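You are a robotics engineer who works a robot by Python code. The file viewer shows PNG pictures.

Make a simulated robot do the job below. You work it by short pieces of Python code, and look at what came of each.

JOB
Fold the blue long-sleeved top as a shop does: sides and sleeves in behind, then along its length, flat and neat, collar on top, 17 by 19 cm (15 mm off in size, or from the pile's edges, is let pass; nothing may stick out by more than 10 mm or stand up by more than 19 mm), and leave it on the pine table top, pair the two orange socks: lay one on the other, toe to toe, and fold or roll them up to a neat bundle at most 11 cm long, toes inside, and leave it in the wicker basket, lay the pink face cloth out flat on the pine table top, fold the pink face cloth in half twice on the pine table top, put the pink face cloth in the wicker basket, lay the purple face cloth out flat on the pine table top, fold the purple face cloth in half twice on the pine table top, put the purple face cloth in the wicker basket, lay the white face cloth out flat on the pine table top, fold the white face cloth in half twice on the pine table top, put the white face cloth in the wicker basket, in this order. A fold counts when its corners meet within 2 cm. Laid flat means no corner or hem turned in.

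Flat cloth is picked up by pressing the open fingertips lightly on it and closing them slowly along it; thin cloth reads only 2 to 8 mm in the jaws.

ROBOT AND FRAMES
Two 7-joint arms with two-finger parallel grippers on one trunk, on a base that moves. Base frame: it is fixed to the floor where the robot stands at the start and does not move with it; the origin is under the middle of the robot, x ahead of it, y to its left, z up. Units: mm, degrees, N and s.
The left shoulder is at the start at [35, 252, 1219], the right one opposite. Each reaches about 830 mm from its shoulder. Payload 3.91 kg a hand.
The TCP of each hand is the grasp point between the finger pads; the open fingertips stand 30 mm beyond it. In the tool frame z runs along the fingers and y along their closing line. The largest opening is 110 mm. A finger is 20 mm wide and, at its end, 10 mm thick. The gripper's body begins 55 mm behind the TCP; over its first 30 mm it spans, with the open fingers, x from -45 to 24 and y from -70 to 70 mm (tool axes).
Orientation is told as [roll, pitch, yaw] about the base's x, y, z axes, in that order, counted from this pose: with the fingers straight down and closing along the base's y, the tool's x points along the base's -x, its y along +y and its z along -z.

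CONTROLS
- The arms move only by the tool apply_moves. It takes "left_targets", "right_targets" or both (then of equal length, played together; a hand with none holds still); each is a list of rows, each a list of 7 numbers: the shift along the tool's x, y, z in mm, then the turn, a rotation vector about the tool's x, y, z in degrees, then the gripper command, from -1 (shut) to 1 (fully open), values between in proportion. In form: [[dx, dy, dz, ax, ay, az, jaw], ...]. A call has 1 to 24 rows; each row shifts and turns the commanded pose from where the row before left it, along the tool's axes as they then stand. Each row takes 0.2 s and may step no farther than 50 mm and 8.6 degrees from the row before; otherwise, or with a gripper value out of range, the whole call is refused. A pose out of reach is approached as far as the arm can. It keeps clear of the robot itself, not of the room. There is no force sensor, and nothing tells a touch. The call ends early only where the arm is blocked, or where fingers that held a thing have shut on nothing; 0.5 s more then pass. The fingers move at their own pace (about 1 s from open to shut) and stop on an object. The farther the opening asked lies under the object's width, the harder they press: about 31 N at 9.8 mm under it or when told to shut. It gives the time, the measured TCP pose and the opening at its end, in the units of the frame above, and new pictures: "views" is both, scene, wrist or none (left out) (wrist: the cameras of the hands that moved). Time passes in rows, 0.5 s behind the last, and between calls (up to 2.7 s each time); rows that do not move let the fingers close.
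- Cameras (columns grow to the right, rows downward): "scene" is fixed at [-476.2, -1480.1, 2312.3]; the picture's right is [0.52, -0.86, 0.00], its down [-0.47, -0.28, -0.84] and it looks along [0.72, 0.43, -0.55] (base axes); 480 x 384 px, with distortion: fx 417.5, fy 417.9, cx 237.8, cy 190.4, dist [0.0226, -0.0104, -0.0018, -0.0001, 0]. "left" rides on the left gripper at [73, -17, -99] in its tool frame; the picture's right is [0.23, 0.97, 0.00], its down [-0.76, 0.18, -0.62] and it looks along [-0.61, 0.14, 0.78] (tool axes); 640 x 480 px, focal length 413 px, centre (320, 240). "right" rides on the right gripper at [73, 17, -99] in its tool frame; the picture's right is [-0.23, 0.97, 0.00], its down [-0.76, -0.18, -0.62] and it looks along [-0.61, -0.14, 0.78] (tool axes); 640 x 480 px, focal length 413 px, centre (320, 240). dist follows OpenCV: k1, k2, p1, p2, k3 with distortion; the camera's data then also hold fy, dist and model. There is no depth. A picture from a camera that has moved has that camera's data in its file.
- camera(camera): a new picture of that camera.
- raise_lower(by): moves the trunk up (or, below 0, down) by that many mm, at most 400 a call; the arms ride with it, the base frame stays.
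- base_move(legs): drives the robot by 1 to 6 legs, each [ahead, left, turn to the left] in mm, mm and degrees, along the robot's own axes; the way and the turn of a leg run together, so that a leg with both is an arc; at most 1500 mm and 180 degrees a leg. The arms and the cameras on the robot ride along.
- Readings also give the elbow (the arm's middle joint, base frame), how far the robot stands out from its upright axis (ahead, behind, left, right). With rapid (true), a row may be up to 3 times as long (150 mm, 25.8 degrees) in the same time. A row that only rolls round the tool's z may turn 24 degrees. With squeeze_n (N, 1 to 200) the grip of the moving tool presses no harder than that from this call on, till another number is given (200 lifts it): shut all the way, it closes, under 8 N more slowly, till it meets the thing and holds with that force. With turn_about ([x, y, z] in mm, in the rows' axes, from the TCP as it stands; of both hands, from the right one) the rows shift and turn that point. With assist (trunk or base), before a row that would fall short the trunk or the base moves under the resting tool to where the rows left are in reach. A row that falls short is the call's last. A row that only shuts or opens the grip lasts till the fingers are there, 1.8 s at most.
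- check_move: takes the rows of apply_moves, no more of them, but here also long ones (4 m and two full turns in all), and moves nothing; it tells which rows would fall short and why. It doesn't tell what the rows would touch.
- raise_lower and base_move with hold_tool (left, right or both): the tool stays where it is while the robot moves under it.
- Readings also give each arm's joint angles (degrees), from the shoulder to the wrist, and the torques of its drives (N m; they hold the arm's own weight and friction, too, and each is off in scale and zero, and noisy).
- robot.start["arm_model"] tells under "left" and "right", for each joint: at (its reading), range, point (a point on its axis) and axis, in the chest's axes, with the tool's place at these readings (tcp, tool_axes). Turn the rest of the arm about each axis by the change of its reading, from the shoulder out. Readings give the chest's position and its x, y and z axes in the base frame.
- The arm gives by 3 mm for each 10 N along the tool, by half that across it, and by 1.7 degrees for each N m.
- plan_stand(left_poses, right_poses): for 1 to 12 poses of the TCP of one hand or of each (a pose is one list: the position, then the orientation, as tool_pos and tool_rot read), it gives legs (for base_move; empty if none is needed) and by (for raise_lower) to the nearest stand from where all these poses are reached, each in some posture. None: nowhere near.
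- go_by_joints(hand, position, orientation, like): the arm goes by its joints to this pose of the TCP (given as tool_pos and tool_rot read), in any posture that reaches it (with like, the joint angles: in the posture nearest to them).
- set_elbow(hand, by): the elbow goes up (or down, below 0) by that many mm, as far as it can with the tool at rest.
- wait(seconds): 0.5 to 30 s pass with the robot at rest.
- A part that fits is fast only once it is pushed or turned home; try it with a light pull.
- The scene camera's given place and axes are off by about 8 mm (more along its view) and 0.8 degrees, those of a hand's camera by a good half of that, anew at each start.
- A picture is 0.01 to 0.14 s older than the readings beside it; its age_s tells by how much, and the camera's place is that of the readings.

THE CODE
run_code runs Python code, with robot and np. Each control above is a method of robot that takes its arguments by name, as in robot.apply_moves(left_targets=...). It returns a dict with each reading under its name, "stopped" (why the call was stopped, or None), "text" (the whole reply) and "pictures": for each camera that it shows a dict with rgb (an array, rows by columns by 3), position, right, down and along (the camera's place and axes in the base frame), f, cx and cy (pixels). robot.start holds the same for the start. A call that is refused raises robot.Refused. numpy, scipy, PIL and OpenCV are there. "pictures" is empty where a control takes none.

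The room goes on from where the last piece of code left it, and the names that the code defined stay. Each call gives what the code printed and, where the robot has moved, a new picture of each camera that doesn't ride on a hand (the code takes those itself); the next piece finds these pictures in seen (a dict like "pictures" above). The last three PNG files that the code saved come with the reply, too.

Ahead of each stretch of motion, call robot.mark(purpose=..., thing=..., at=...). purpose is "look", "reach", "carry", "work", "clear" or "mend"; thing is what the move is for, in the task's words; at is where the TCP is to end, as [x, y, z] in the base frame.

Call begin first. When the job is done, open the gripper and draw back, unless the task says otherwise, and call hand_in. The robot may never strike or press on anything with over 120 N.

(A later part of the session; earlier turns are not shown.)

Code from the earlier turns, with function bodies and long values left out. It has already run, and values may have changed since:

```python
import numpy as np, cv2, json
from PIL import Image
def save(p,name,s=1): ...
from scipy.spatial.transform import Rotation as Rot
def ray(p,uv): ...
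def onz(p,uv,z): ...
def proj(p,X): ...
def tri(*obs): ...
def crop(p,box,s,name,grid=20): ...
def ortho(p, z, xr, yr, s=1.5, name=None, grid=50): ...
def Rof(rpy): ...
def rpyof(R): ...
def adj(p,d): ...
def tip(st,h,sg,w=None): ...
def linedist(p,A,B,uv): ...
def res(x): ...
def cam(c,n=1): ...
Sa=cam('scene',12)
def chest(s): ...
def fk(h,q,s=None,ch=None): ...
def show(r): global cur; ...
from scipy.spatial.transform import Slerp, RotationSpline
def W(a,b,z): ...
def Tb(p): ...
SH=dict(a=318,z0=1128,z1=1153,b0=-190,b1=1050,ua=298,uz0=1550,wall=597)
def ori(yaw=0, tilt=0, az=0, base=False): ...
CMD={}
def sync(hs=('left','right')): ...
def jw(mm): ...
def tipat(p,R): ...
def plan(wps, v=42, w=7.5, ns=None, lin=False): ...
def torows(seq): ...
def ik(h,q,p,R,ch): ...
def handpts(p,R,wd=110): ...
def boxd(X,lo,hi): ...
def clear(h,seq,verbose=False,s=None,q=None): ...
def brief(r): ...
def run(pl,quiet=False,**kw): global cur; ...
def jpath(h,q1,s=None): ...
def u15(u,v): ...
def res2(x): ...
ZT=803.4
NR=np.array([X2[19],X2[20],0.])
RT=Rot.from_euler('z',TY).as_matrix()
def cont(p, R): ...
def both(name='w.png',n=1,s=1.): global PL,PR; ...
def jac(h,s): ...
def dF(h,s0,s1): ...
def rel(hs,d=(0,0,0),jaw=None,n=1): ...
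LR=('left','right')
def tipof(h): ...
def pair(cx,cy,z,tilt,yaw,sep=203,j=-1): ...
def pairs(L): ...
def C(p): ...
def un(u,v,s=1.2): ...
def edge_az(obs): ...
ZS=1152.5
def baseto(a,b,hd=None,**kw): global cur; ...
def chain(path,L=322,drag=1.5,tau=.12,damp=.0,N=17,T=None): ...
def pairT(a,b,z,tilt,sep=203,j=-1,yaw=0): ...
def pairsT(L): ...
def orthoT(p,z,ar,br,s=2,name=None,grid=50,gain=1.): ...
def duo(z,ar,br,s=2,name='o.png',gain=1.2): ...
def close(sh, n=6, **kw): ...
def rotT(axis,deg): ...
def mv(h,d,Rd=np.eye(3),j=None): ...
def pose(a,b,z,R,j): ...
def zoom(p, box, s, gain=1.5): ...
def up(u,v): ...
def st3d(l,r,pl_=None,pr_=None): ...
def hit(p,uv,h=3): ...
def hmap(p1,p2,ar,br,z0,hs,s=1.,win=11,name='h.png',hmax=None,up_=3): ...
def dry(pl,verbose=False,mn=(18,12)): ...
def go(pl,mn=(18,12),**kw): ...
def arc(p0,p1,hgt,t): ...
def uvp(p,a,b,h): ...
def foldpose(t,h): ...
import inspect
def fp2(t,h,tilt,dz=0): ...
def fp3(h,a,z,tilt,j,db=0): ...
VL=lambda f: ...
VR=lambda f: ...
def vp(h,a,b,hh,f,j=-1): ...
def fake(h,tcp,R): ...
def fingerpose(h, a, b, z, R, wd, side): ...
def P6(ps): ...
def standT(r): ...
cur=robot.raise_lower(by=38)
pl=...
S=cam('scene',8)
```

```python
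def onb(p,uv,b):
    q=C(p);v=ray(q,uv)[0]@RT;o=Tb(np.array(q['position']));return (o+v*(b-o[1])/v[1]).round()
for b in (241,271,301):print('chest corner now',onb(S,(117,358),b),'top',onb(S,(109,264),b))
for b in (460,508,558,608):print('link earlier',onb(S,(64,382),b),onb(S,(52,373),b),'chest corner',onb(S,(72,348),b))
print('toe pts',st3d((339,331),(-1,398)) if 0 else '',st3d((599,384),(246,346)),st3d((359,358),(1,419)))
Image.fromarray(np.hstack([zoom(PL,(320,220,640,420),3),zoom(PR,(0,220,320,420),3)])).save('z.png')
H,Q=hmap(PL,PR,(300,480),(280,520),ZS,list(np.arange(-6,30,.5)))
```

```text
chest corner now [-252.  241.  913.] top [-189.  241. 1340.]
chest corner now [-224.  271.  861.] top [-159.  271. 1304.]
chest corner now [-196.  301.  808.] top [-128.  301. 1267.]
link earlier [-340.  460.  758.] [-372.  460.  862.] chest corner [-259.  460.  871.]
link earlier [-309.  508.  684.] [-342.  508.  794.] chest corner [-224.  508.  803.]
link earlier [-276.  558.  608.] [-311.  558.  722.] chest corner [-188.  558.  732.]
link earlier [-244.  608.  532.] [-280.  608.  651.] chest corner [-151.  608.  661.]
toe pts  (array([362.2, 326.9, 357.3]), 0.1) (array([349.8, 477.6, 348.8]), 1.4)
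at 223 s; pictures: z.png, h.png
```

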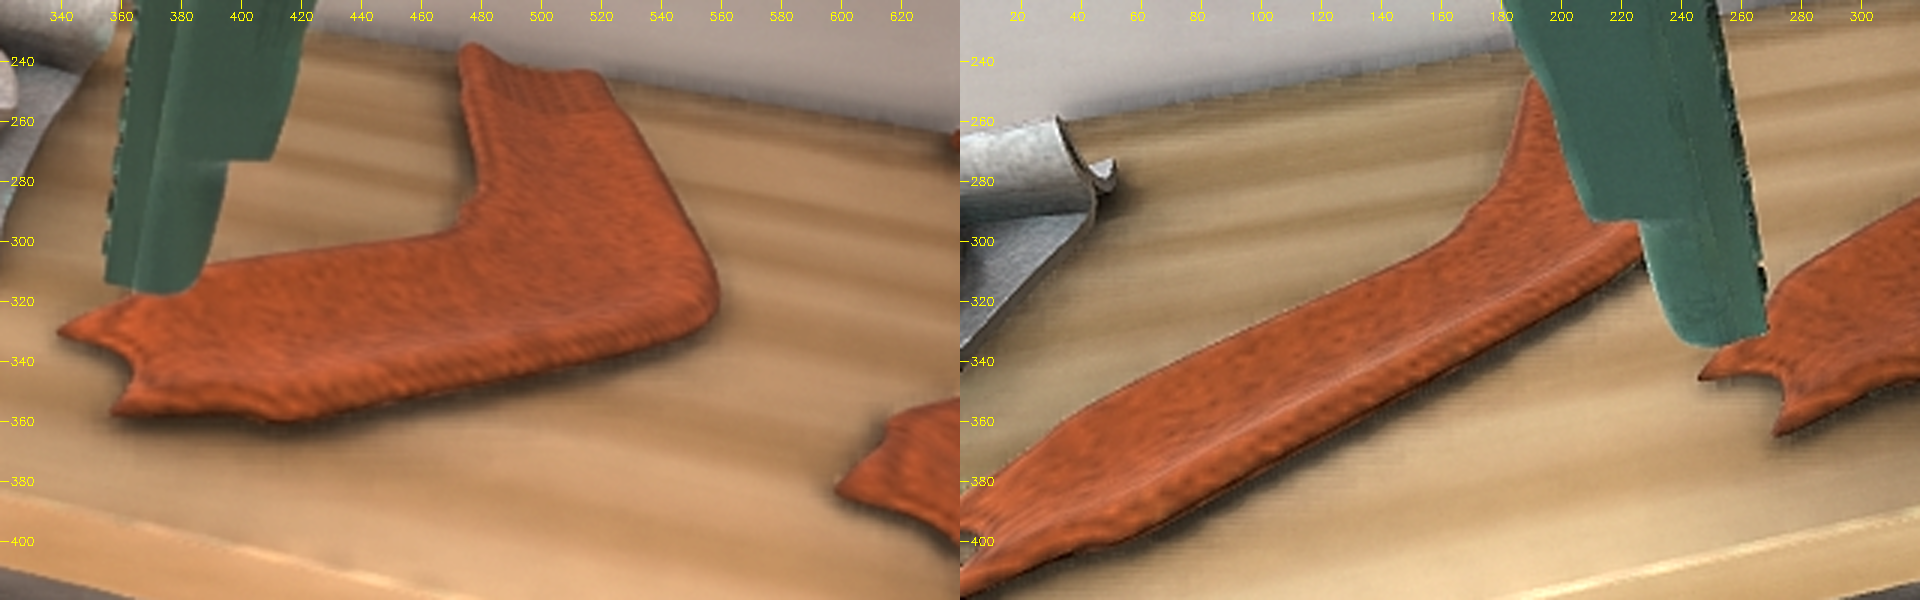

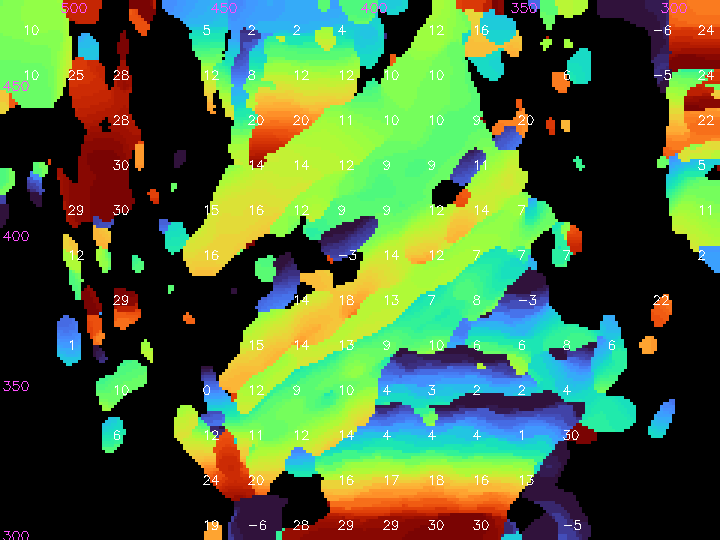

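```python
PLt,PRt=PL,PR
robot.mark(purpose="reach",thing="orange socks",at=[float(x) for x in pose(380,350,1255,ori(0,28,0),0)[0]])
baseto(-182,462)
both('f1.png',4)
duo(ZS+7,(290,620),(100,560),1.6)
print('wall',hit(PLt,[(400,222),(560,249)],ZS-ZT),hit(PRt,[(100,248),(300,219)],ZS-ZT))
```

```text
leg [125.  61.   0.] base(T) [-182.  462.    0.] 8.3 [570.0, 280.0, 420.0, 430.0]
t 224.6 stopped None
  left tip(T) [ 381.2  560.5 1256.3] dev [0. 0. 0.] 0.0 w 33.9 elb(T) [ 142.  803. 1316.] q [106, 21, -68, 84, 70, -102, 58] tq [20.7, -0.3, 7.3, 0.7, -0.4, 0.3, 0.1]
  right tip(T) [ 381.4  348.9 1256.9] dev [0. 0. 0.] 0.0 w 34.2 elb(T) [ 139.  109. 1317.] q [106, 22, -68, 85, 71, -102, 58] tq [20.4, 0.6, 7.9, 0.2, -0.4, 0.3, 0.0]
wall [[621.2 455.5]
 [621.9 265.6]] [[615.1 492.8]
 [599.6 254.5]]
at 225 s; pictures: scene, f1.png, o.png
```

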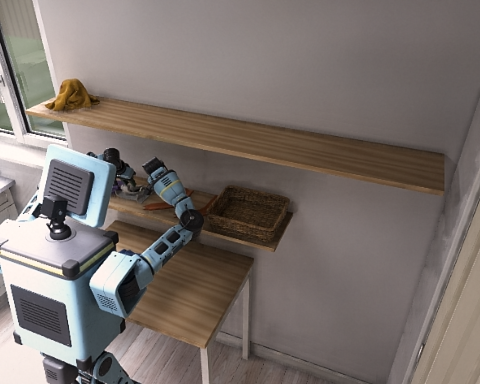

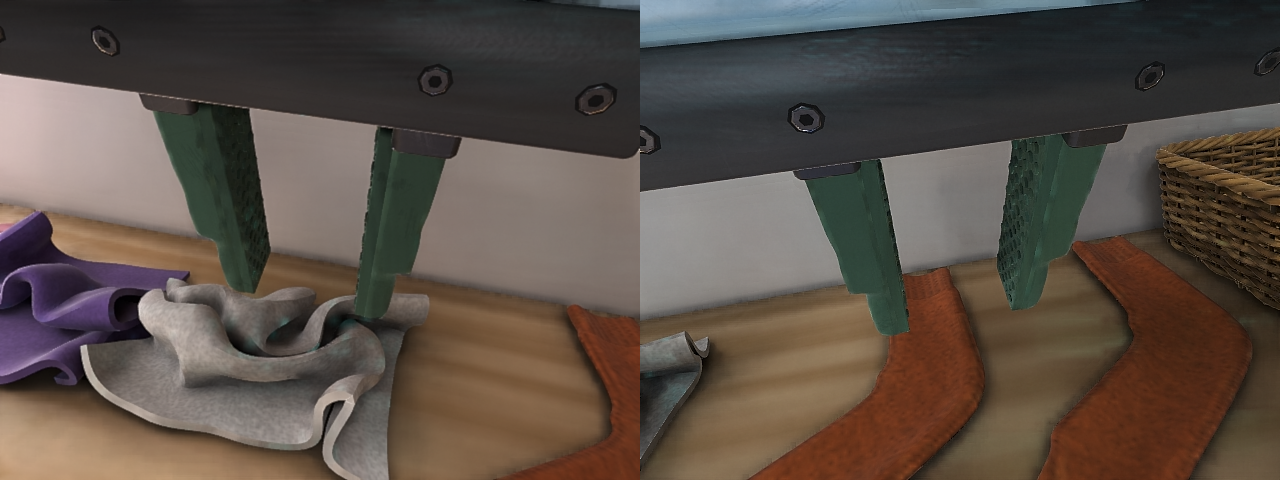

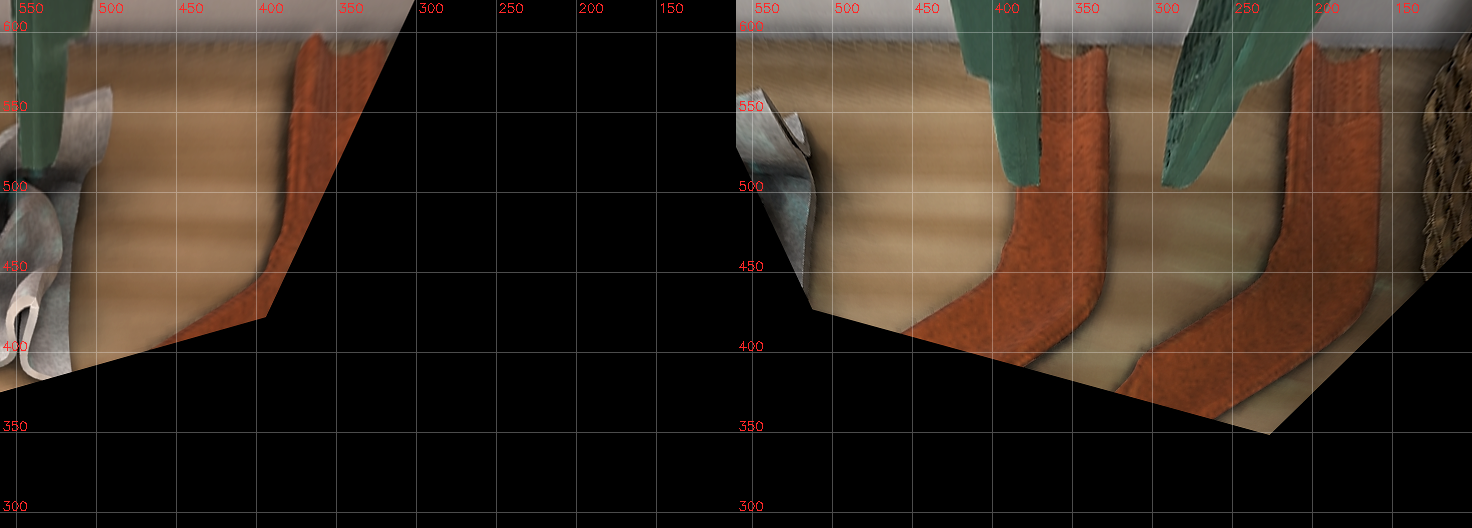

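```python
S0=dict(Sa);S0['cam']='scene'
Image.fromarray(np.hstack([zoom(PRt,(420,80,640,320),3),zoom(PR,(420,80,640,320),3)])).save('z.png')
X,e=tri((C(S0),(228.5,186)),(C(PR),up(522,149)));print('back-left',Tb(X)-[0,0,ZS],e)
X,e=tri((C(S0),(208.3,212.5)),(C(PRt),up(535,205)));print('front-left',Tb(X)-[0,0,ZS],e)
for H_ in (75,85,95): print(H_,Tb(onz(C(S0),[(207.5,213.5),(228,185),(289.5,197),(274,230),(212,227),(270,241)],ZS+H_))[:,:2].round().tolist())
print(Tb(onz(C(S0),[(212,227),(270,241),(275,238)],ZS))[:,:2].round().tolist())
print('rim in PR',[hit(PR,[(520,150),(580,175),(639,200)],ZS-ZT+H_).tolist() for H_ in (75,85,95)])
print('rim in PRt',[hit(PRt,[(460,170),(520,205),(560,215),(639,200)],ZS-ZT+H_).tolist() for H_ in (75,85,95)])
```

```text
back-left [573.7  130.83  87.1 ] [2.8, 2.8]
front-left [346.81 130.55  78.8 ] [2.1, 2.1]
75 [[340.0, 131.0], [594.0, 142.0], [607.0, -168.0], [340.0, -179.0], [259.0, 71.0], [265.0, -186.0]]
85 [[328.0, 125.0], [579.0, 136.0], [592.0, -172.0], [328.0, -182.0], [248.0, 65.0], [254.0, -190.0]]
95 [[315.0, 119.0], [565.0, 129.0], [577.0, -175.0], [316.0, -186.0], [236.0, 60.0], [242.0, -193.0]]
[[346.0, 115.0], [353.0, -160.0], [380.0, -174.0]]
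rim in PR [[[621.6, 99.8], [528.6, 112.6], [468.1, 121.4]], [[587.9, 124.1], [503.5, 135.7], [448.6, 143.7]], [[554.2, 148.5], [478.4, 158.9], [429.1, 166.1]]]
rim in PRt [[[459.5, 122.1], [364.0, 129.8], [338.8, 119.9], [339.5, 62.6]], [[428.9, 138.9], [342.2, 146.0], [319.4, 136.9], [320.0, 85.0]], [[398.2, 155.8], [320.4, 162.1], [299.9, 154.0], [300.5, 107.4]]]
at 225 s; pictures: z.png
```

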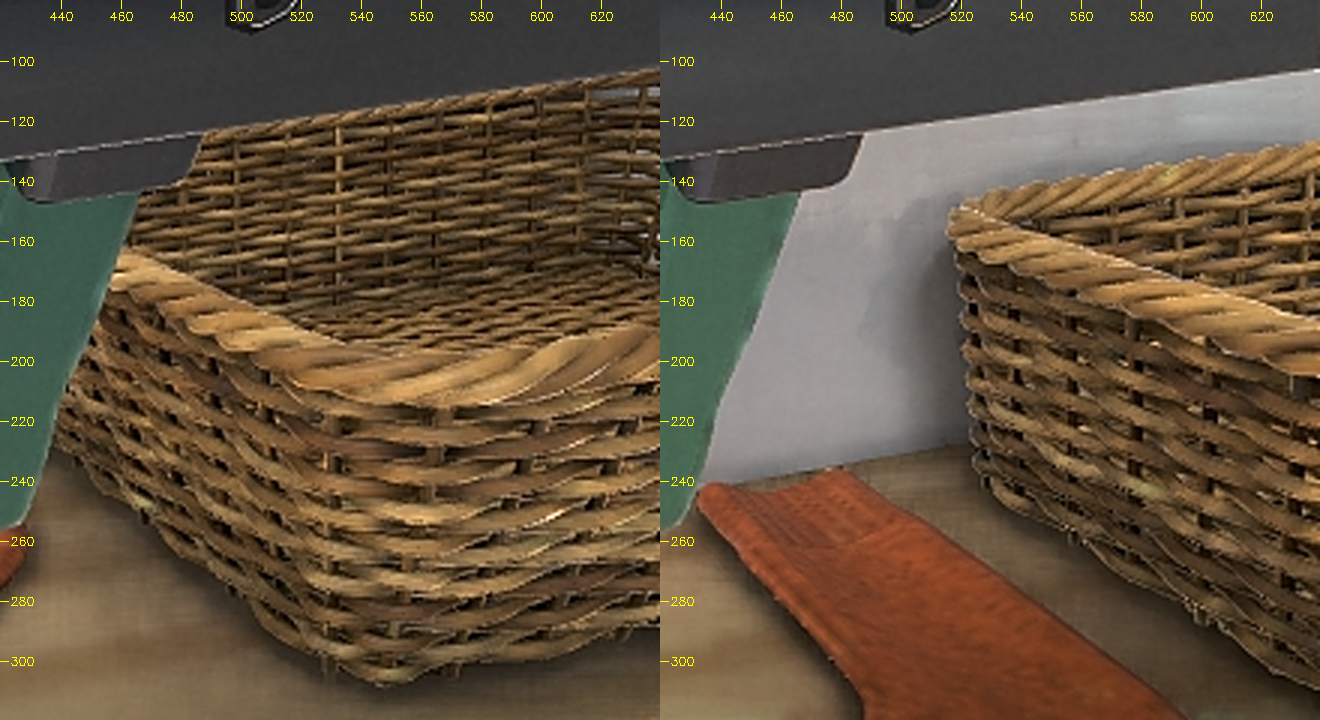

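```python
SH['wall']=603
BK=dict(a0=326,a1=592,b0=-184,b1=140,H=88,t=20)
def handdense(p,R,wd):
    L=[(x,s*(wd/2+d),z,0) for x in(-10,10) for s in(-1,1) for d,z in((0,30),(10,30),(13,5),(16,-20),(20,-55))]
    L+=[(x,y,z,0) for x in(-45,-22,0,24) for y in np.linspace(-70,70,8) for z in(-55,-85,-120)]
    L+=[(73,y,-105,28) for y in(-17,17)]+[(0,0,-140,42),(0,0,-190,52)]
    L=np.array(L,float);return L[:,:3]@R.T+p,L[:,3]
def bask(pl):
    k=BK;z=(ZS,ZS+k['H']);B=[((k['a0'],k['b0'],z[0]),(k['a0']+k['t'],k['b1'],z[1])),((k['a1']-k['t'],k['b0'],z[0]),(k['a1'],k['b1'],z[1])),((k['a0'],k['b0'],z[0]),(k['a1'],k['b0']+k['t'],z[1])),((k['a0'],k['b1']-k['t'],z[0]),(k['a1'],k['b1'],z[1]))]
    m=1e9
    for h in pl:
        d=[]
        for p,R,j in pl[h]:
            X,r=handdense(p,R,(j+1)*55);Xt=Tb(X);d.append(min((boxd(Xt,lo,hi)-r).min() for lo,hi in B))
        print(h,'basket',np.round(min(d)),'at',int(np.argmin(d)),end='; ');m=min(m,min(d))
    print();return m
def go2(pl,mb=10,mn=(12,12),**kw):
    if bask(pl)<mb: raise RuntimeError('basket')
    return go(pl,mn=mn,**kw)
def cp(a,b,z,R,wd): return (cont(W(a,b,z),R),R,jw(wd))
def cpc(a,b,z,R,wd):
    # gap centre of the fingertips above (a,b), lowest fingertip corner at height z
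    low=min((R@np.array([x,y,0]))[2] for x in(-9.6,9.6) for y in(-wd/2-8,wd/2+8))
    return (tipat(W(a,b,z-low),R),R,jw(wd))
RS=rotT((1,0,0),-6)@ori(-15,33,-15)
RTo=ori(-54,20,-54)
print(RS.T@RT@np.eye(3))
pl=plan({'right':[pose(490,250,ZS+85,RS,jw(30)),cpc(552,204,ZS+25,RS,30)],'left':[pose(365,420,ZS+85,ori(-35,24,-35),jw(50)),cpc(363,306,ZS+25,RTo,52)]},v=[42,30])
bask(pl);dry(pl)
pl2={'right':[cpc(552,204,ZS,RS,30)],'left':[cpc(363,306,ZS,RTo,52)]};bask(pl2)
for s in(-1,1):print(Tb(pl2['right'][0][0]+30*RS[:,2]+s*20*RS[:,1])-[0,0,ZS])
```

```text
[[-0.81  0.16 -0.56]
 [ 0.26  0.96 -0.1 ]
 [ 0.53 -0.23 -0.82]]
right basket 21.0 at 9; left basket 120.0 at 9; 
left min clear shelf/upper/table/wall [ 24.  49. 420. 176.] ikerr 0.1 q_end [103. -14. -69.  44.  78. -88.   4.] elb [ 481. -168. 1300.]
right min clear shelf/upper/table/wall [ 24.  49. 418.  36.] ikerr 0.2 q_end [103.  14. -76.  40.  55. -80.  37.] elb [ 562. -609. 1296.]
rows 9 room 36 arm-arm 72.0 7.0 at 9 | every row is in reach | NOT OK
right basket 15.0 at 0; left basket 115.0 at 0; 
[546.82 184.79   9.76]
[557.18 223.21   5.72]
at 225 s; pictures: scene
```

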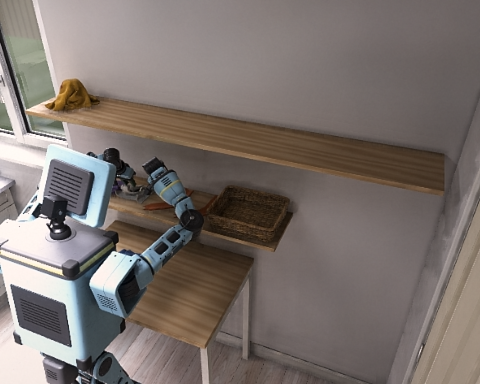

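```python
import io,contextlib
def aa(pL,pR):
    with contextlib.redirect_stdout(io.StringIO()):
        A=clear('left',[pL]*2)[0][-1];B=clear('right',[pR]*2)[0][-1]
    D=np.linalg.norm(A[0][:,None]-B[0][None],axis=2)-A[1][:,None]-B[1][None];i,j=np.unravel_index(D.argmin(),D.shape)
    return round(D.min()),i,j,Tb(A[0][i]).round(),Tb(B[0][j]).round()
for yl,tl in((-54,20),(-54,30),(-54,36),(-70,30)):
  for yr,ro in((-15,-6),(-5,-10)):
    Rr_=rotT((1,0,0),ro)@ori(yr,33,yr)
    print(yl,tl,yr,ro,aa(cpc(363,306,ZS,ori(yl,tl,yl),52),cpc(555,204,ZS,Rr_,30)))
```

```text
-54 20 -15 -6 (9, np.int64(13), np.int64(37), array([ 307.,  264., 1284.]), array([ 296.,  203., 1311.]))
-54 20 -5 -10 (15, np.int64(13), np.int64(36), array([ 307.,  264., 1284.]), array([ 341.,  211., 1321.]))
-54 30 -15 -6 (25, np.int64(13), np.int64(37), array([ 294.,  282., 1284.]), array([ 296.,  203., 1311.]))
-54 30 -5 -10 (34, np.int64(13), np.int64(37), array([ 294.,  282., 1284.]), array([ 294.,  194., 1311.]))
-54 36 -15 -6 (35, np.int64(12), np.int64(37), array([ 298.,  276., 1253.]), array([ 296.,  203., 1311.]))
-54 36 -5 -10 (43, np.int64(12), np.int64(37), array([ 298.,  276., 1253.]), array([ 294.,  194., 1311.]))
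-70 30 -15 -6 (42, np.int64(12), np.int64(37), array([ 296.,  285., 1253.]), array([ 296.,  203., 1311.]))
-70 30 -5 -10 (46, np.int64(18), np.int64(29), array([ 428.,  333., 1253.]), array([ 460.,  301., 1259.]))
at 225 s; pictures: none, as the robot has not moved
```

```python
RS=rotT((1,0,0),-7)@ori(-10,33,-10)
RTo=ori(-63,28,-63)
pl=plan({'right':[pose(490,250,ZS+85,RS,jw(30)),cpc(552,204,ZS+25,RS,30)],'left':[pose(365,420,ZS+85,ori(-42,28,-42),jw(50)),cpc(363,306,ZS+25,RTo,52)]},v=[42,30])
robot.mark(purpose="reach",thing="orange socks",at=[float(x) for x in cpc(552,204,ZS,RS,30)[0]])
go2(pl)
both('f1.png',3)
duo(ZS+7,(290,620),(100,460),2)
```

```text
right basket 17.0 at 10; left basket 142.0 at 10; 
left min clear shelf/upper/table/wall [ 24.  49. 410. 178.] ikerr 0.0 q_end [ 99.  -8. -67.  56.  79. -82.  -1.] elb [ 489. -128. 1279.]
right min clear shelf/upper/table/wall [ 24.  49. 418.  38.] ikerr 0.2 q_end [103.  16. -75.  42.  57. -79.  33.] elb [ 561. -617. 1295.]
rows 10 room 38 arm-arm 72.0 36.0 at 10 | every row is in reach | OK
t 227.1 stopped None
  left tip(T) [ 363.8  305.7 1181.7] dev [ 0.7 -0.4 -0.3] 0.3 w 51.0 elb(T) [ 151.  640. 1279.] q [99, -8, -67, 55, 78, -82, -2] tq [21.7, -0.1, 6.4, 2.9, 0.1, 0.5, 0.1]
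  right tip(T) [ 552.9  204.4 1185.1] dev [ 0.8  0.3 -0.5] 0.4 w 31.2 elb(T) [ 152.  145. 1293.] q [102, 16, -74, 42, 56, -79, 32] tq [24.8, 1.2, 5.5, 2.4, -0.5, 0.5, 0.1]
at 227 s; pictures: scene, f1.png, o.png
```

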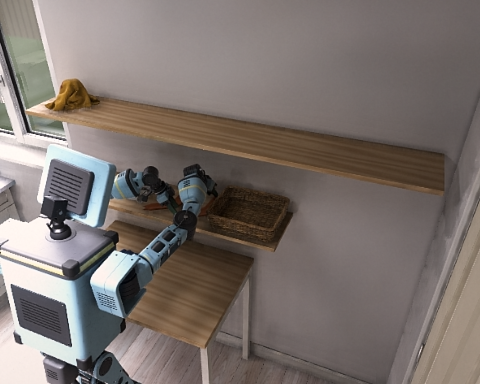

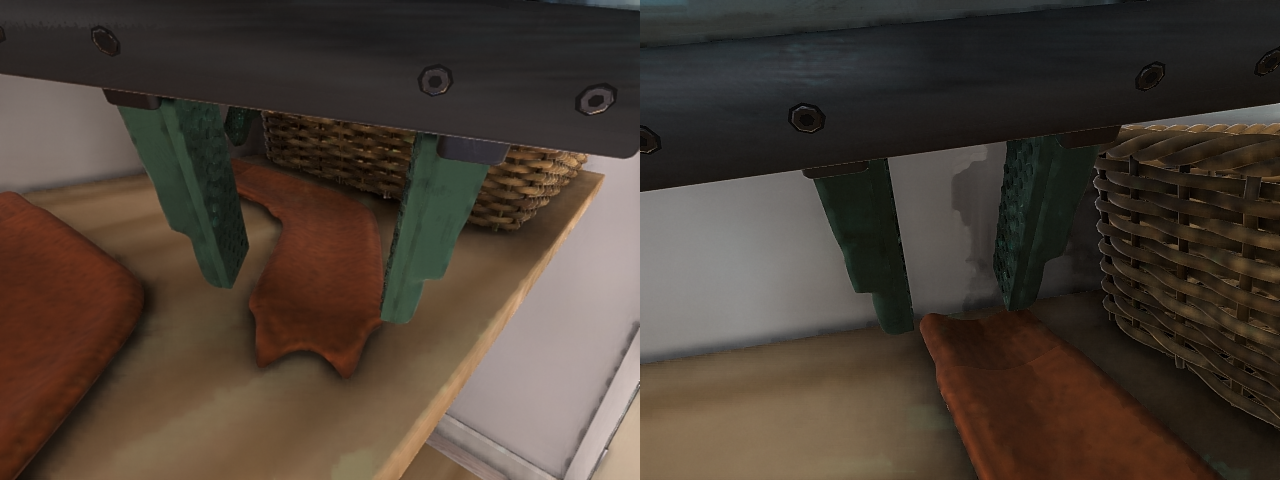

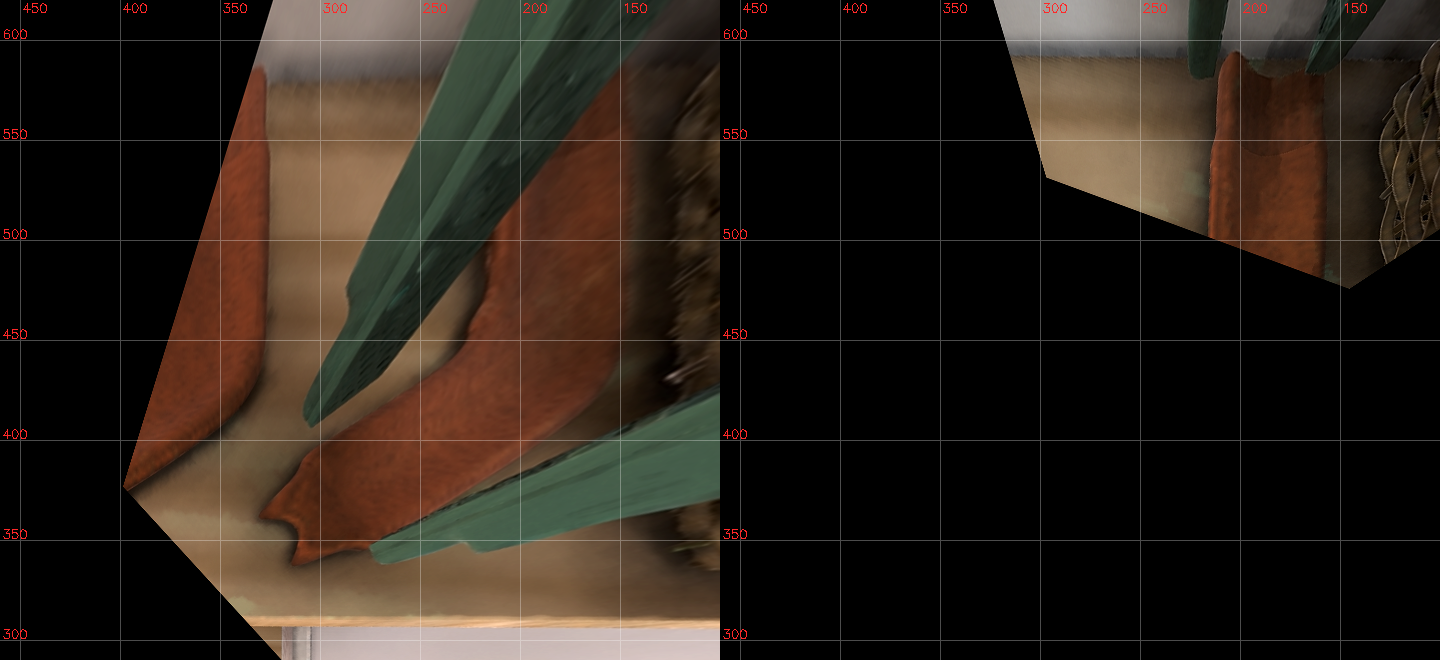

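```python
pl=plan({'right':[cpc(556,204,ZS-1,RS,30)],'left':[cpc(365,302,ZS-0.5,RTo,52)]},ns=[3])
go2(pl)
both('f1.png',2)
```

```text
right basket 12.0 at 3; left basket 133.0 at 3; 
left min clear shelf/upper/table/wall [  0. 122. 399. 176.] ikerr 0.1 q_end [ 97.  -8. -68.  56.  77. -80.  -1.] elb [ 490. -128. 1265.]
right min clear shelf/upper/table/wall [  0. 132. 396.  34.] ikerr 0.1 q_end [100.  16. -75.  42.  55. -77.  33.] elb [ 563. -618. 1280.]
rows 3 room 34 arm-arm 36.0 35.0 at 3 | every row is in reach | OK
t 228.2 stopped None
  left tip(T) [ 365.7  302.3 1158.2] dev [0.7 0.5 1.6] 0.4 w 51.0 elb(T) [ 151.  640. 1264.] q [96, -8, -68, 56, 77, -80, -2] tq [19.4, -0.7, 5.0, 2.8, 0.1, -0.1, 0.0]
  right tip(T) [ 556.6  204.9 1160.9] dev [0.4 0.8 1.3] 0.4 w 31.2 elb(T) [ 153.  145. 1280.] q [100, 16, -74, 42, 55, -77, 33] tq [23.2, 0.8, 5.3, 1.4, -0.4, 0.2, -0.1]
at 228 s; pictures: scene, f1.png
```

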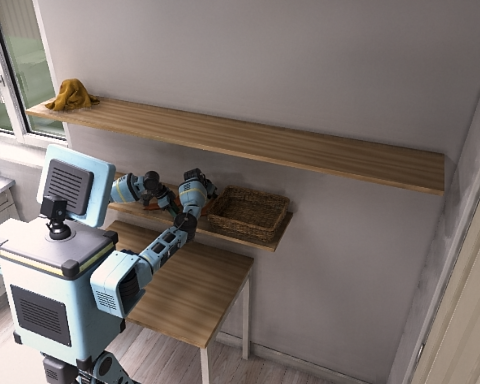

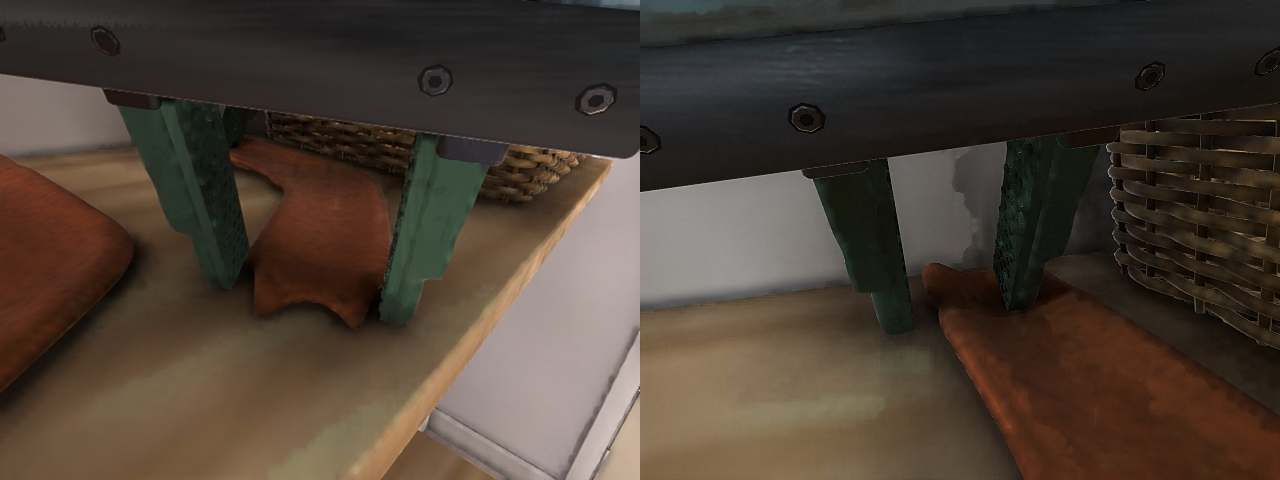

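```python
close({'right':(0,2,-1),'left':(0,0,0.5)},6)
both('f1.png',2)
```

```text
t 232.4 stopped None
  left tip(T) [ 365.4  302.6 1158.1] dev [0.5 0.8 1. ] 0.6 w 4.2 elb(T) [ 151.  640. 1264.] q [96, -8, -67, 56, 77, -80, -2] tq [20.9, 0.3, 5.3, 2.3, -0.3, 0.1, 0.0]
  right tip(T) [ 556.5  205.9 1159.9] dev [ 0.5 -0.   1.3] 0.2 w 2.4 elb(T) [ 153.  149. 1280.] q [100, 15, -74, 41, 54, -77, 33] tq [22.6, 1.0, 4.6, 2.0, -0.1, 0.2, -0.0]
at 232 s; pictures: scene, f1.png
```

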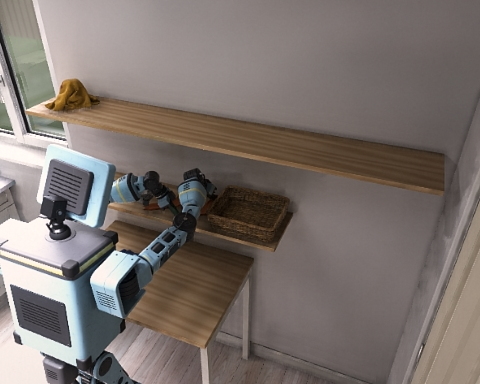

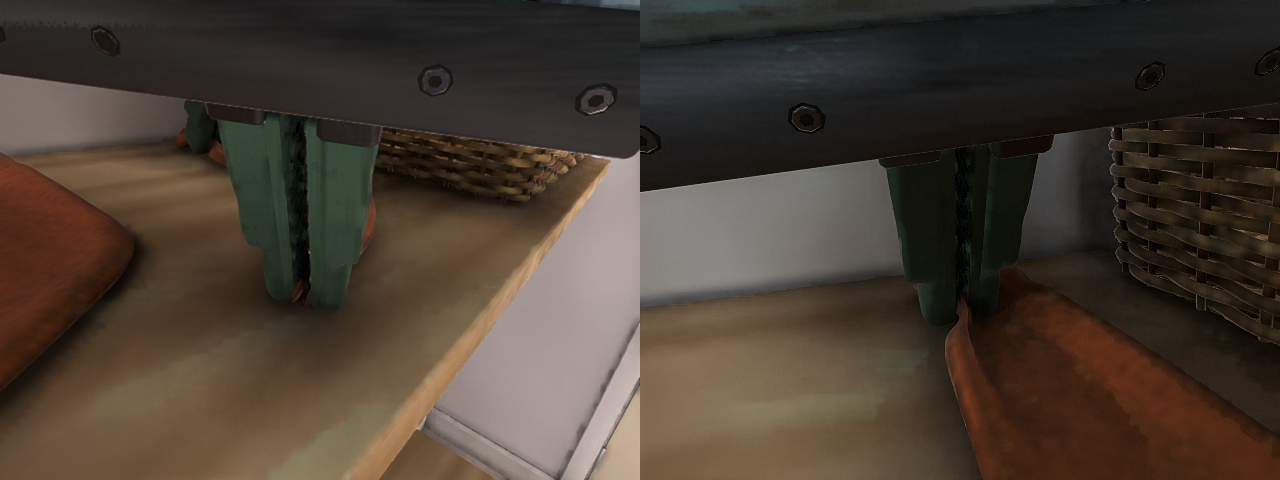

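```python
print(hit(PR,[(400,283),(480,330),(620,420),(305,345),(338,470)],ZS-ZT+6))
G0={h:(CMD[h][0].copy(),CMD[h][1].copy()) for h in LR}
def off(h,d,j=-1): return (G0[h][0]+RT@np.array(d,float),G0[h][1],j)
pl=plan({h:[off(h,d) for d in((-6,14,45),(-30,55,103),(-45,84,118))] for h in LR},v=[20,28,20])
robot.mark(purpose="carry",thing="orange socks",at=[float(x) for x in off('right',(0,165,12))[0]])
go2(pl)
both('f1.png',2)
S=cam('scene',4);crop(S,(110,150,230,240),7,'s.png')
```

```text
[[560.8 168.7]
 [519.5 165.2]
 [477.2 164.1]
 [530.1 218.5]
 [486.3 226.7]]
left basket 133.0 at 0; right basket 14.0 at 0; 
left min clear shelf/upper/table/wall [  0.  32. 399. 176.] ikerr 0.0 q_end [104.   5. -60.  74.  84. -93.   6.] elb [ 482.  -53. 1311.]
right min clear shelf/upper/table/wall [  0.  41. 395.  37.] ikerr 0.0 q_end [110.   9. -73.  45.  57. -92.  39.] elb [ 552. -577. 1341.]
rows 7 room 32 arm-arm 32.0 27.0 at 3 | every row is in reach | OK
t 234.4 stopped None
  left tip(T) [ 321.   385.8 1274.5] dev [ 1.1 -0.2 -0.5] 0.1 w 4.2 elb(T) [ 155.  717. 1313.] q [104, 5, -61, 74, 85, -93, 6] tq [21.9, -0.3, 6.8, 1.4, -0.1, 0.4, 0.0]
  right tip(T) [ 512.3  289.  1276.5] dev [ 1.3 -0.9 -0.1] 0.1 w 2.4 elb(T) [ 149.  185. 1343.] q [111, 9, -74, 45, 58, -91, 39] tq [24.3, 1.5, 5.4, 1.6, -0.4, 0.4, -0.1]
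at 235 s; pictures: scene, f1.png, s.png
```

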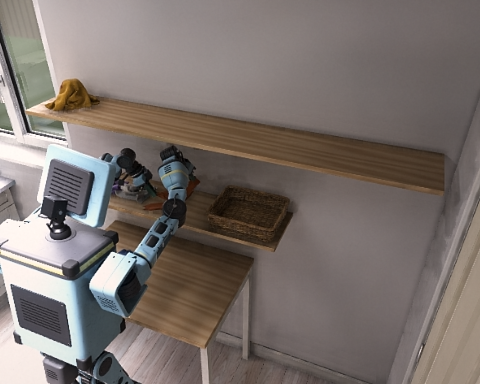

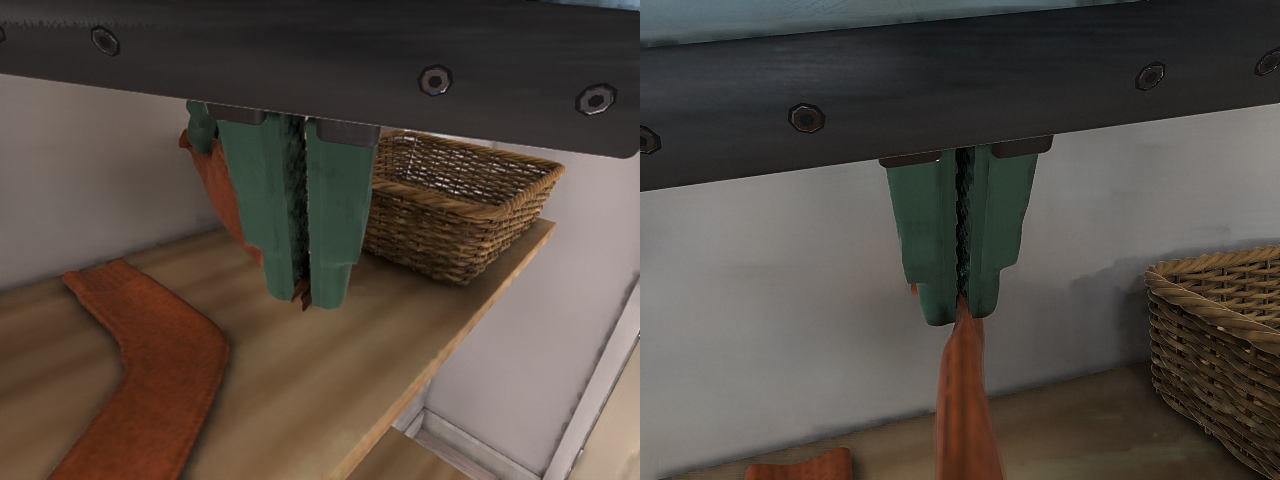

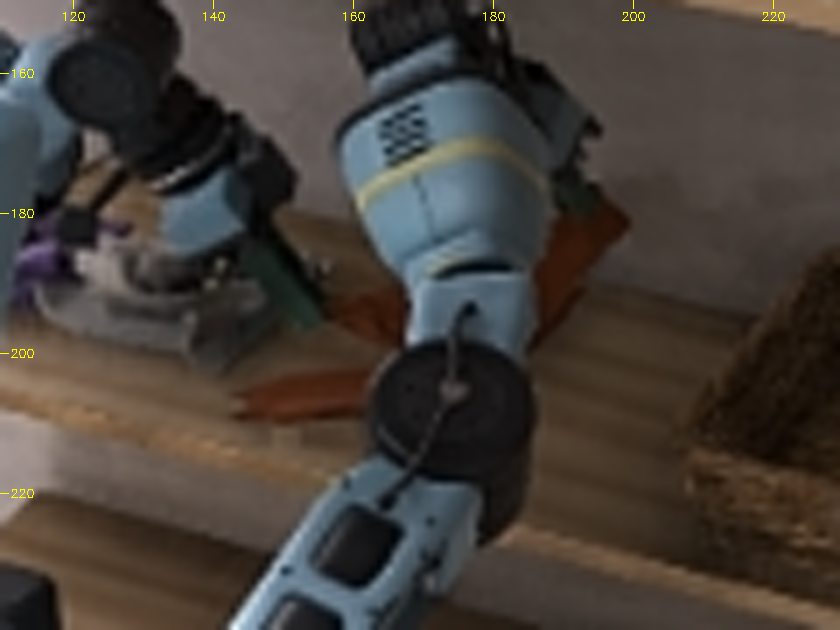

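```python
out2=np.array([(338,314),(347,282),(385,215),(420,170),(450,161),(500,160),(588,160),(588,210),(500,216),(452,228),(395,305),(361,330)],float)
A0=np.array([365,302.]);B0_=np.array([556,197.]);u=(B0_-A0)/np.linalg.norm(B0_-A0);nrm=np.array([u[1],-u[0]])
s_=(out2-A0)@u;d_=(out2-A0)@nrm;print(np.c_[s_,d_].round())
ims=[]
for p in (PL,PR):
    im=np.clip(p['rgb']*1.5,0,255).astype(np.uint8).copy()
    for th,col in((0,(0,255,0)),(20,(255,255,0)),(40,(0,255,255))):
        A=np.array([321,386,1268.]);B=np.array([512,289,1268.]);uu=(B-A)/np.linalg.norm(B-A);nn=np.array([uu[1],-uu[0],0])
        X=A+np.outer(s_,uu)+np.outer(d_,nn*np.sin(np.radians(th))+np.array([0,0,-np.cos(np.radians(th))]))
        uv=proj(C(p),X[:7]@RT.T+NR) if p is PL else proj(C(p),X[4:]@RT.T+NR);cv2.polylines(im,[np.clip(uv,-2000,2000).round().astype(np.int32)],False,col,1)
    ims.append(im[::-1,::-1])
Image.fromarray(np.hstack(ims)).save('z.png')
```

```text
[[-29.   2.]
 [ -6.  26.]
 [ 59.  67.]
 [112.  89.]
 [142.  83.]
 [187.  59.]
 [264.  17.]
 [240. -27.]
 [160.  10.]
 [112.  23.]
 [ 25. -17.]
 [-17. -23.]]
at 235 s; pictures: z.png
```

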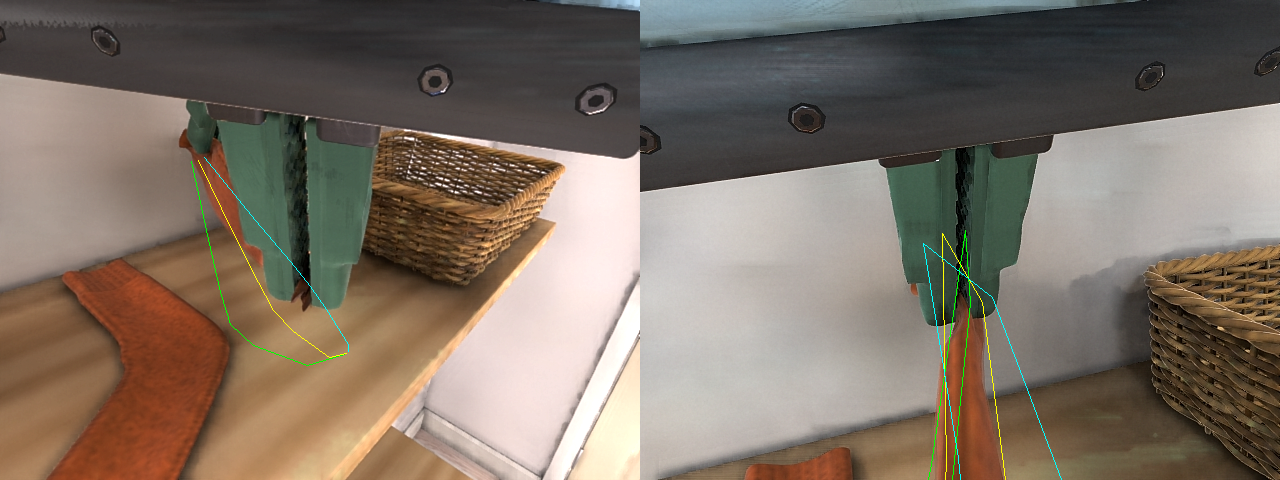

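```python
def layp(h,back,z):
    f=np.array([0,168. if h=='left' else 161.5])-back*np.array([.47,.88]);return off(h,(f[0],f[1],z))
pl=plan({h:[layp(h,62,112),layp(h,54,96),layp(h,29,75),layp(h,10,48),layp(h,2,26),layp(h,0,11)] for h in LR},v=[26,20,22,22,18,12])
go2(pl)
both('f1.png',2)
duo(ZS+12,(290,620),(250,550),2)
S=cam('scene',4);crop(S,(110,150,230,240),7,'s.png')
```

```text
left basket 237.0 at 0; right basket 142.0 at 0; 
left min clear shelf/upper/table/wall [ 10.  32. 375. 176.] ikerr 0.3 q_end [ 92.  18. -63.  81.  82. -86.  -3.] elb [ 466.   21. 1240.]
right min clear shelf/upper/table/wall [ 10.  41. 406.  37.] ikerr 8.1 q_end [104. -16. -55.   6.  34. -73.  30.] elb [ 530. -460. 1301.]
rows 8 room 33 arm-arm 43.0 29.0 at 4 | right hand would fall short: row 4, 5 (row 4: the arm is stretched; short by 5.0 mm and 0.0 degrees; the last pose is in reach with the trunk moved by -50.0 mm; with assist the robot looks for a place from which the rows are in reach) | NOT OK
Traceback (most recent call last):
  File "code137", line 4, in <module>
    go2(pl)
    ~~~^^^^
  File "code130", line 19, in go2
    return go(pl,mn=mn,**kw)
  File "code55", line 25, in go
    if not dry(pl,mn=mn): raise RuntimeError('path not run')
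                          ^^^^^^^^^^^^^^^^^^^^^^^^^^^^^^^^^^
RuntimeError: path not run
at 235 s; pictures: scene
```

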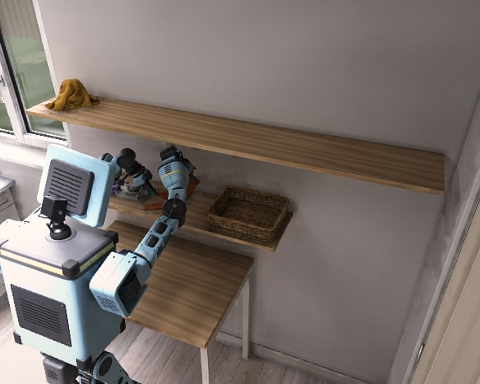

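```python
RS2=ori(0,35,0)
def layq(h,back,z,s):
    p,R,j=layp(h,back,z)
    if h=='left':return (p,R,j)
    R2=Slerp([0,1],Rot.from_matrix([R,RS2]))(s).as_matrix();return (p+30*R[:,2]-30*R2[:,2],R2,j)
pl=plan({h:[layq(h,*k) for k in((62,112,.4),(54,96,.6),(29,75,.9),(10,48,1),(2,26,1),(0,11,1))] for h in LR},v=[26,20,22,22,18,12])
go2(pl)
both('f1.png',2)
duo(ZS+12,(290,620),(250,550),2)
S=cam('scene',4);crop(S,(110,150,230,240),7,'s.png')
```

```text
left basket 237.0 at 0; right basket 139.0 at 3; 
left min clear shelf/upper/table/wall [ 10.  32. 375. 176.] ikerr 0.3 q_end [ 92.  18. -63.  81.  82. -86.  -3.] elb [ 466.   21. 1240.]
right min clear shelf/upper/table/wall [ 11.  41. 407.  39.] ikerr 0.2 q_end [101.   0. -72.  33.  59. -73.  32.] elb [ 555. -527. 1289.]
rows 8 room 33 arm-arm 43.0 51.0 at 0 | every row is in reach | OK
t 237.6 stopped None
  left tip(T) [ 365.7  470.5 1168.2] dev [0.6 0.6 0.1] 0.3 w 4.2 elb(T) [ 150.  791. 1241.] q [92, 18, -63, 81, 82, -86, -3] tq [21.8, -1.3, 7.5, 2.3, -0.1, 0.4, 0.1]
  right tip(T) [ 556.4  367.  1169.5] dev [ 0.3 -0.4 -0.2] 0.3 w 2.4 elb(T) [ 157.  237. 1287.] q [101, 0, -71, 32, 57, -73, 32] tq [24.8, 0.7, 4.5, 2.4, -0.3, 0.4, -0.0]
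at 238 s; pictures: scene, f1.png, o.png, s.png
```

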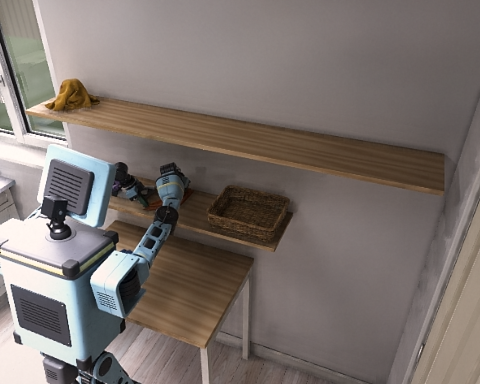

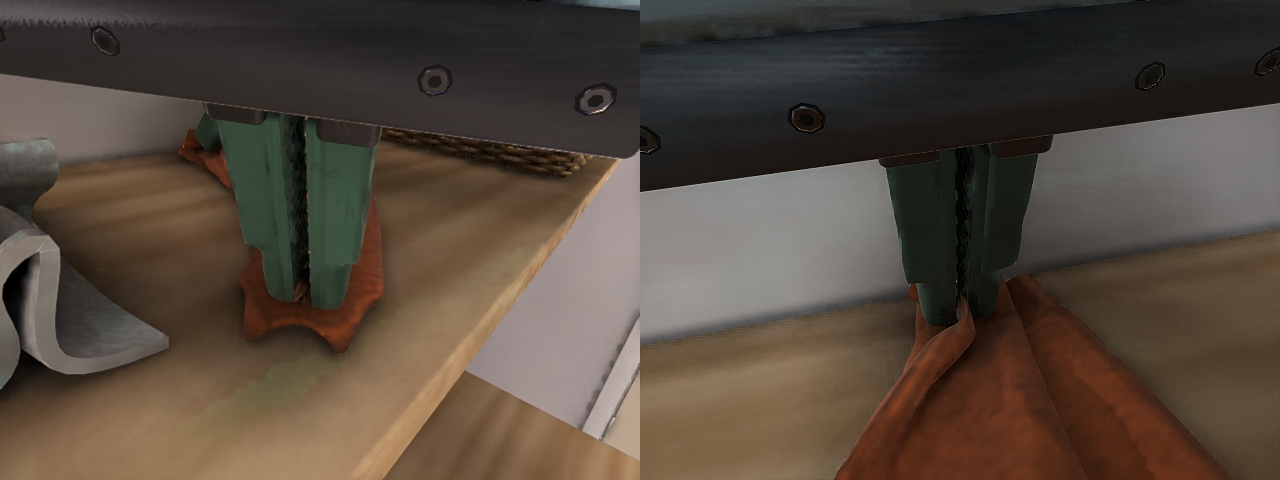

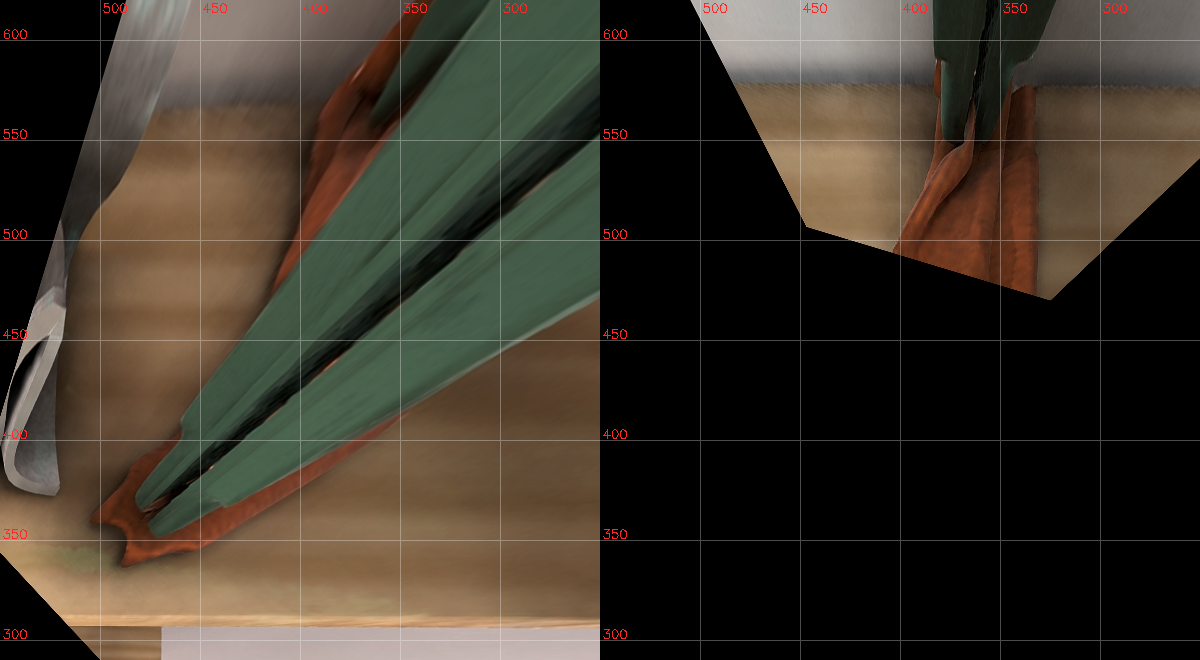

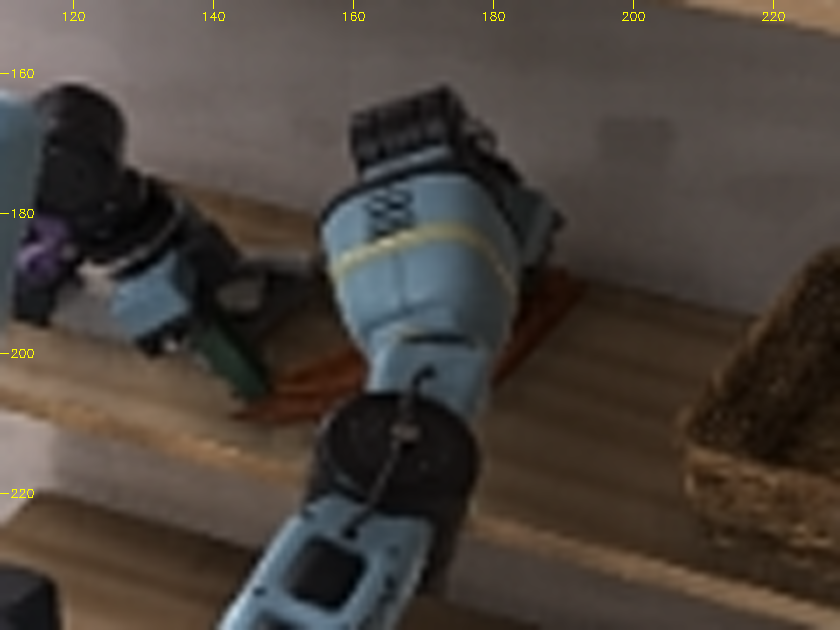

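```python
robot.mark(purpose="mend",thing="orange socks",at=[float(x) for x in layq('right',0,11,1)[0]])
pl=plan({h:[layq(h,*k) for k in((14,45,1),(45,95,1),(68,114,1),(71,96,1),(55,68,1))] for h in LR},v=[26,32,26,16,20])
go2(pl)
both('f0.png',2)
S=cam('scene',4);crop(S,(110,150,230,240),7,'s.png')
```

```text
left basket 256.0 at 6; right basket 114.0 at 7; 
left min clear shelf/upper/table/wall [ 10.  34. 376. 176.] ikerr 0.0 q_end [ 99.  12. -62.  79.  84. -90.   3.] elb [ 478.  -15. 1278.]
right min clear shelf/upper/table/wall [ 11.  45. 407.  39.] ikerr 0.3 q_end [104.  11. -69.  49.  59. -82.  34.] elb [ 561. -593. 1303.]
rows 8 room 34 arm-arm 70.0 70.0 at 6 | every row is in reach | OK
t 240.2 stopped None
  left tip(T) [ 340.5  422.4 1224.9] dev [ 1.3  0.9 -0.1] 0.1 w 4.2 elb(T) [ 157.  753. 1278.] q [98, 12, -62, 79, 84, -90, 3] tq [21.6, -0.2, 7.5, 1.8, -0.1, 0.5, 0.0]
  right tip(T) [ 530.8  318.5 1226.4] dev [ 0.6 -0.4 -0.3] 0.3 w 2.4 elb(T) [ 154.  169. 1306.] q [104, 12, -70, 49, 60, -81, 35] tq [25.3, 1.4, 6.1, 2.2, -0.3, 0.4, -0.0]
at 240 s; pictures: scene, f0.png, s.png
```

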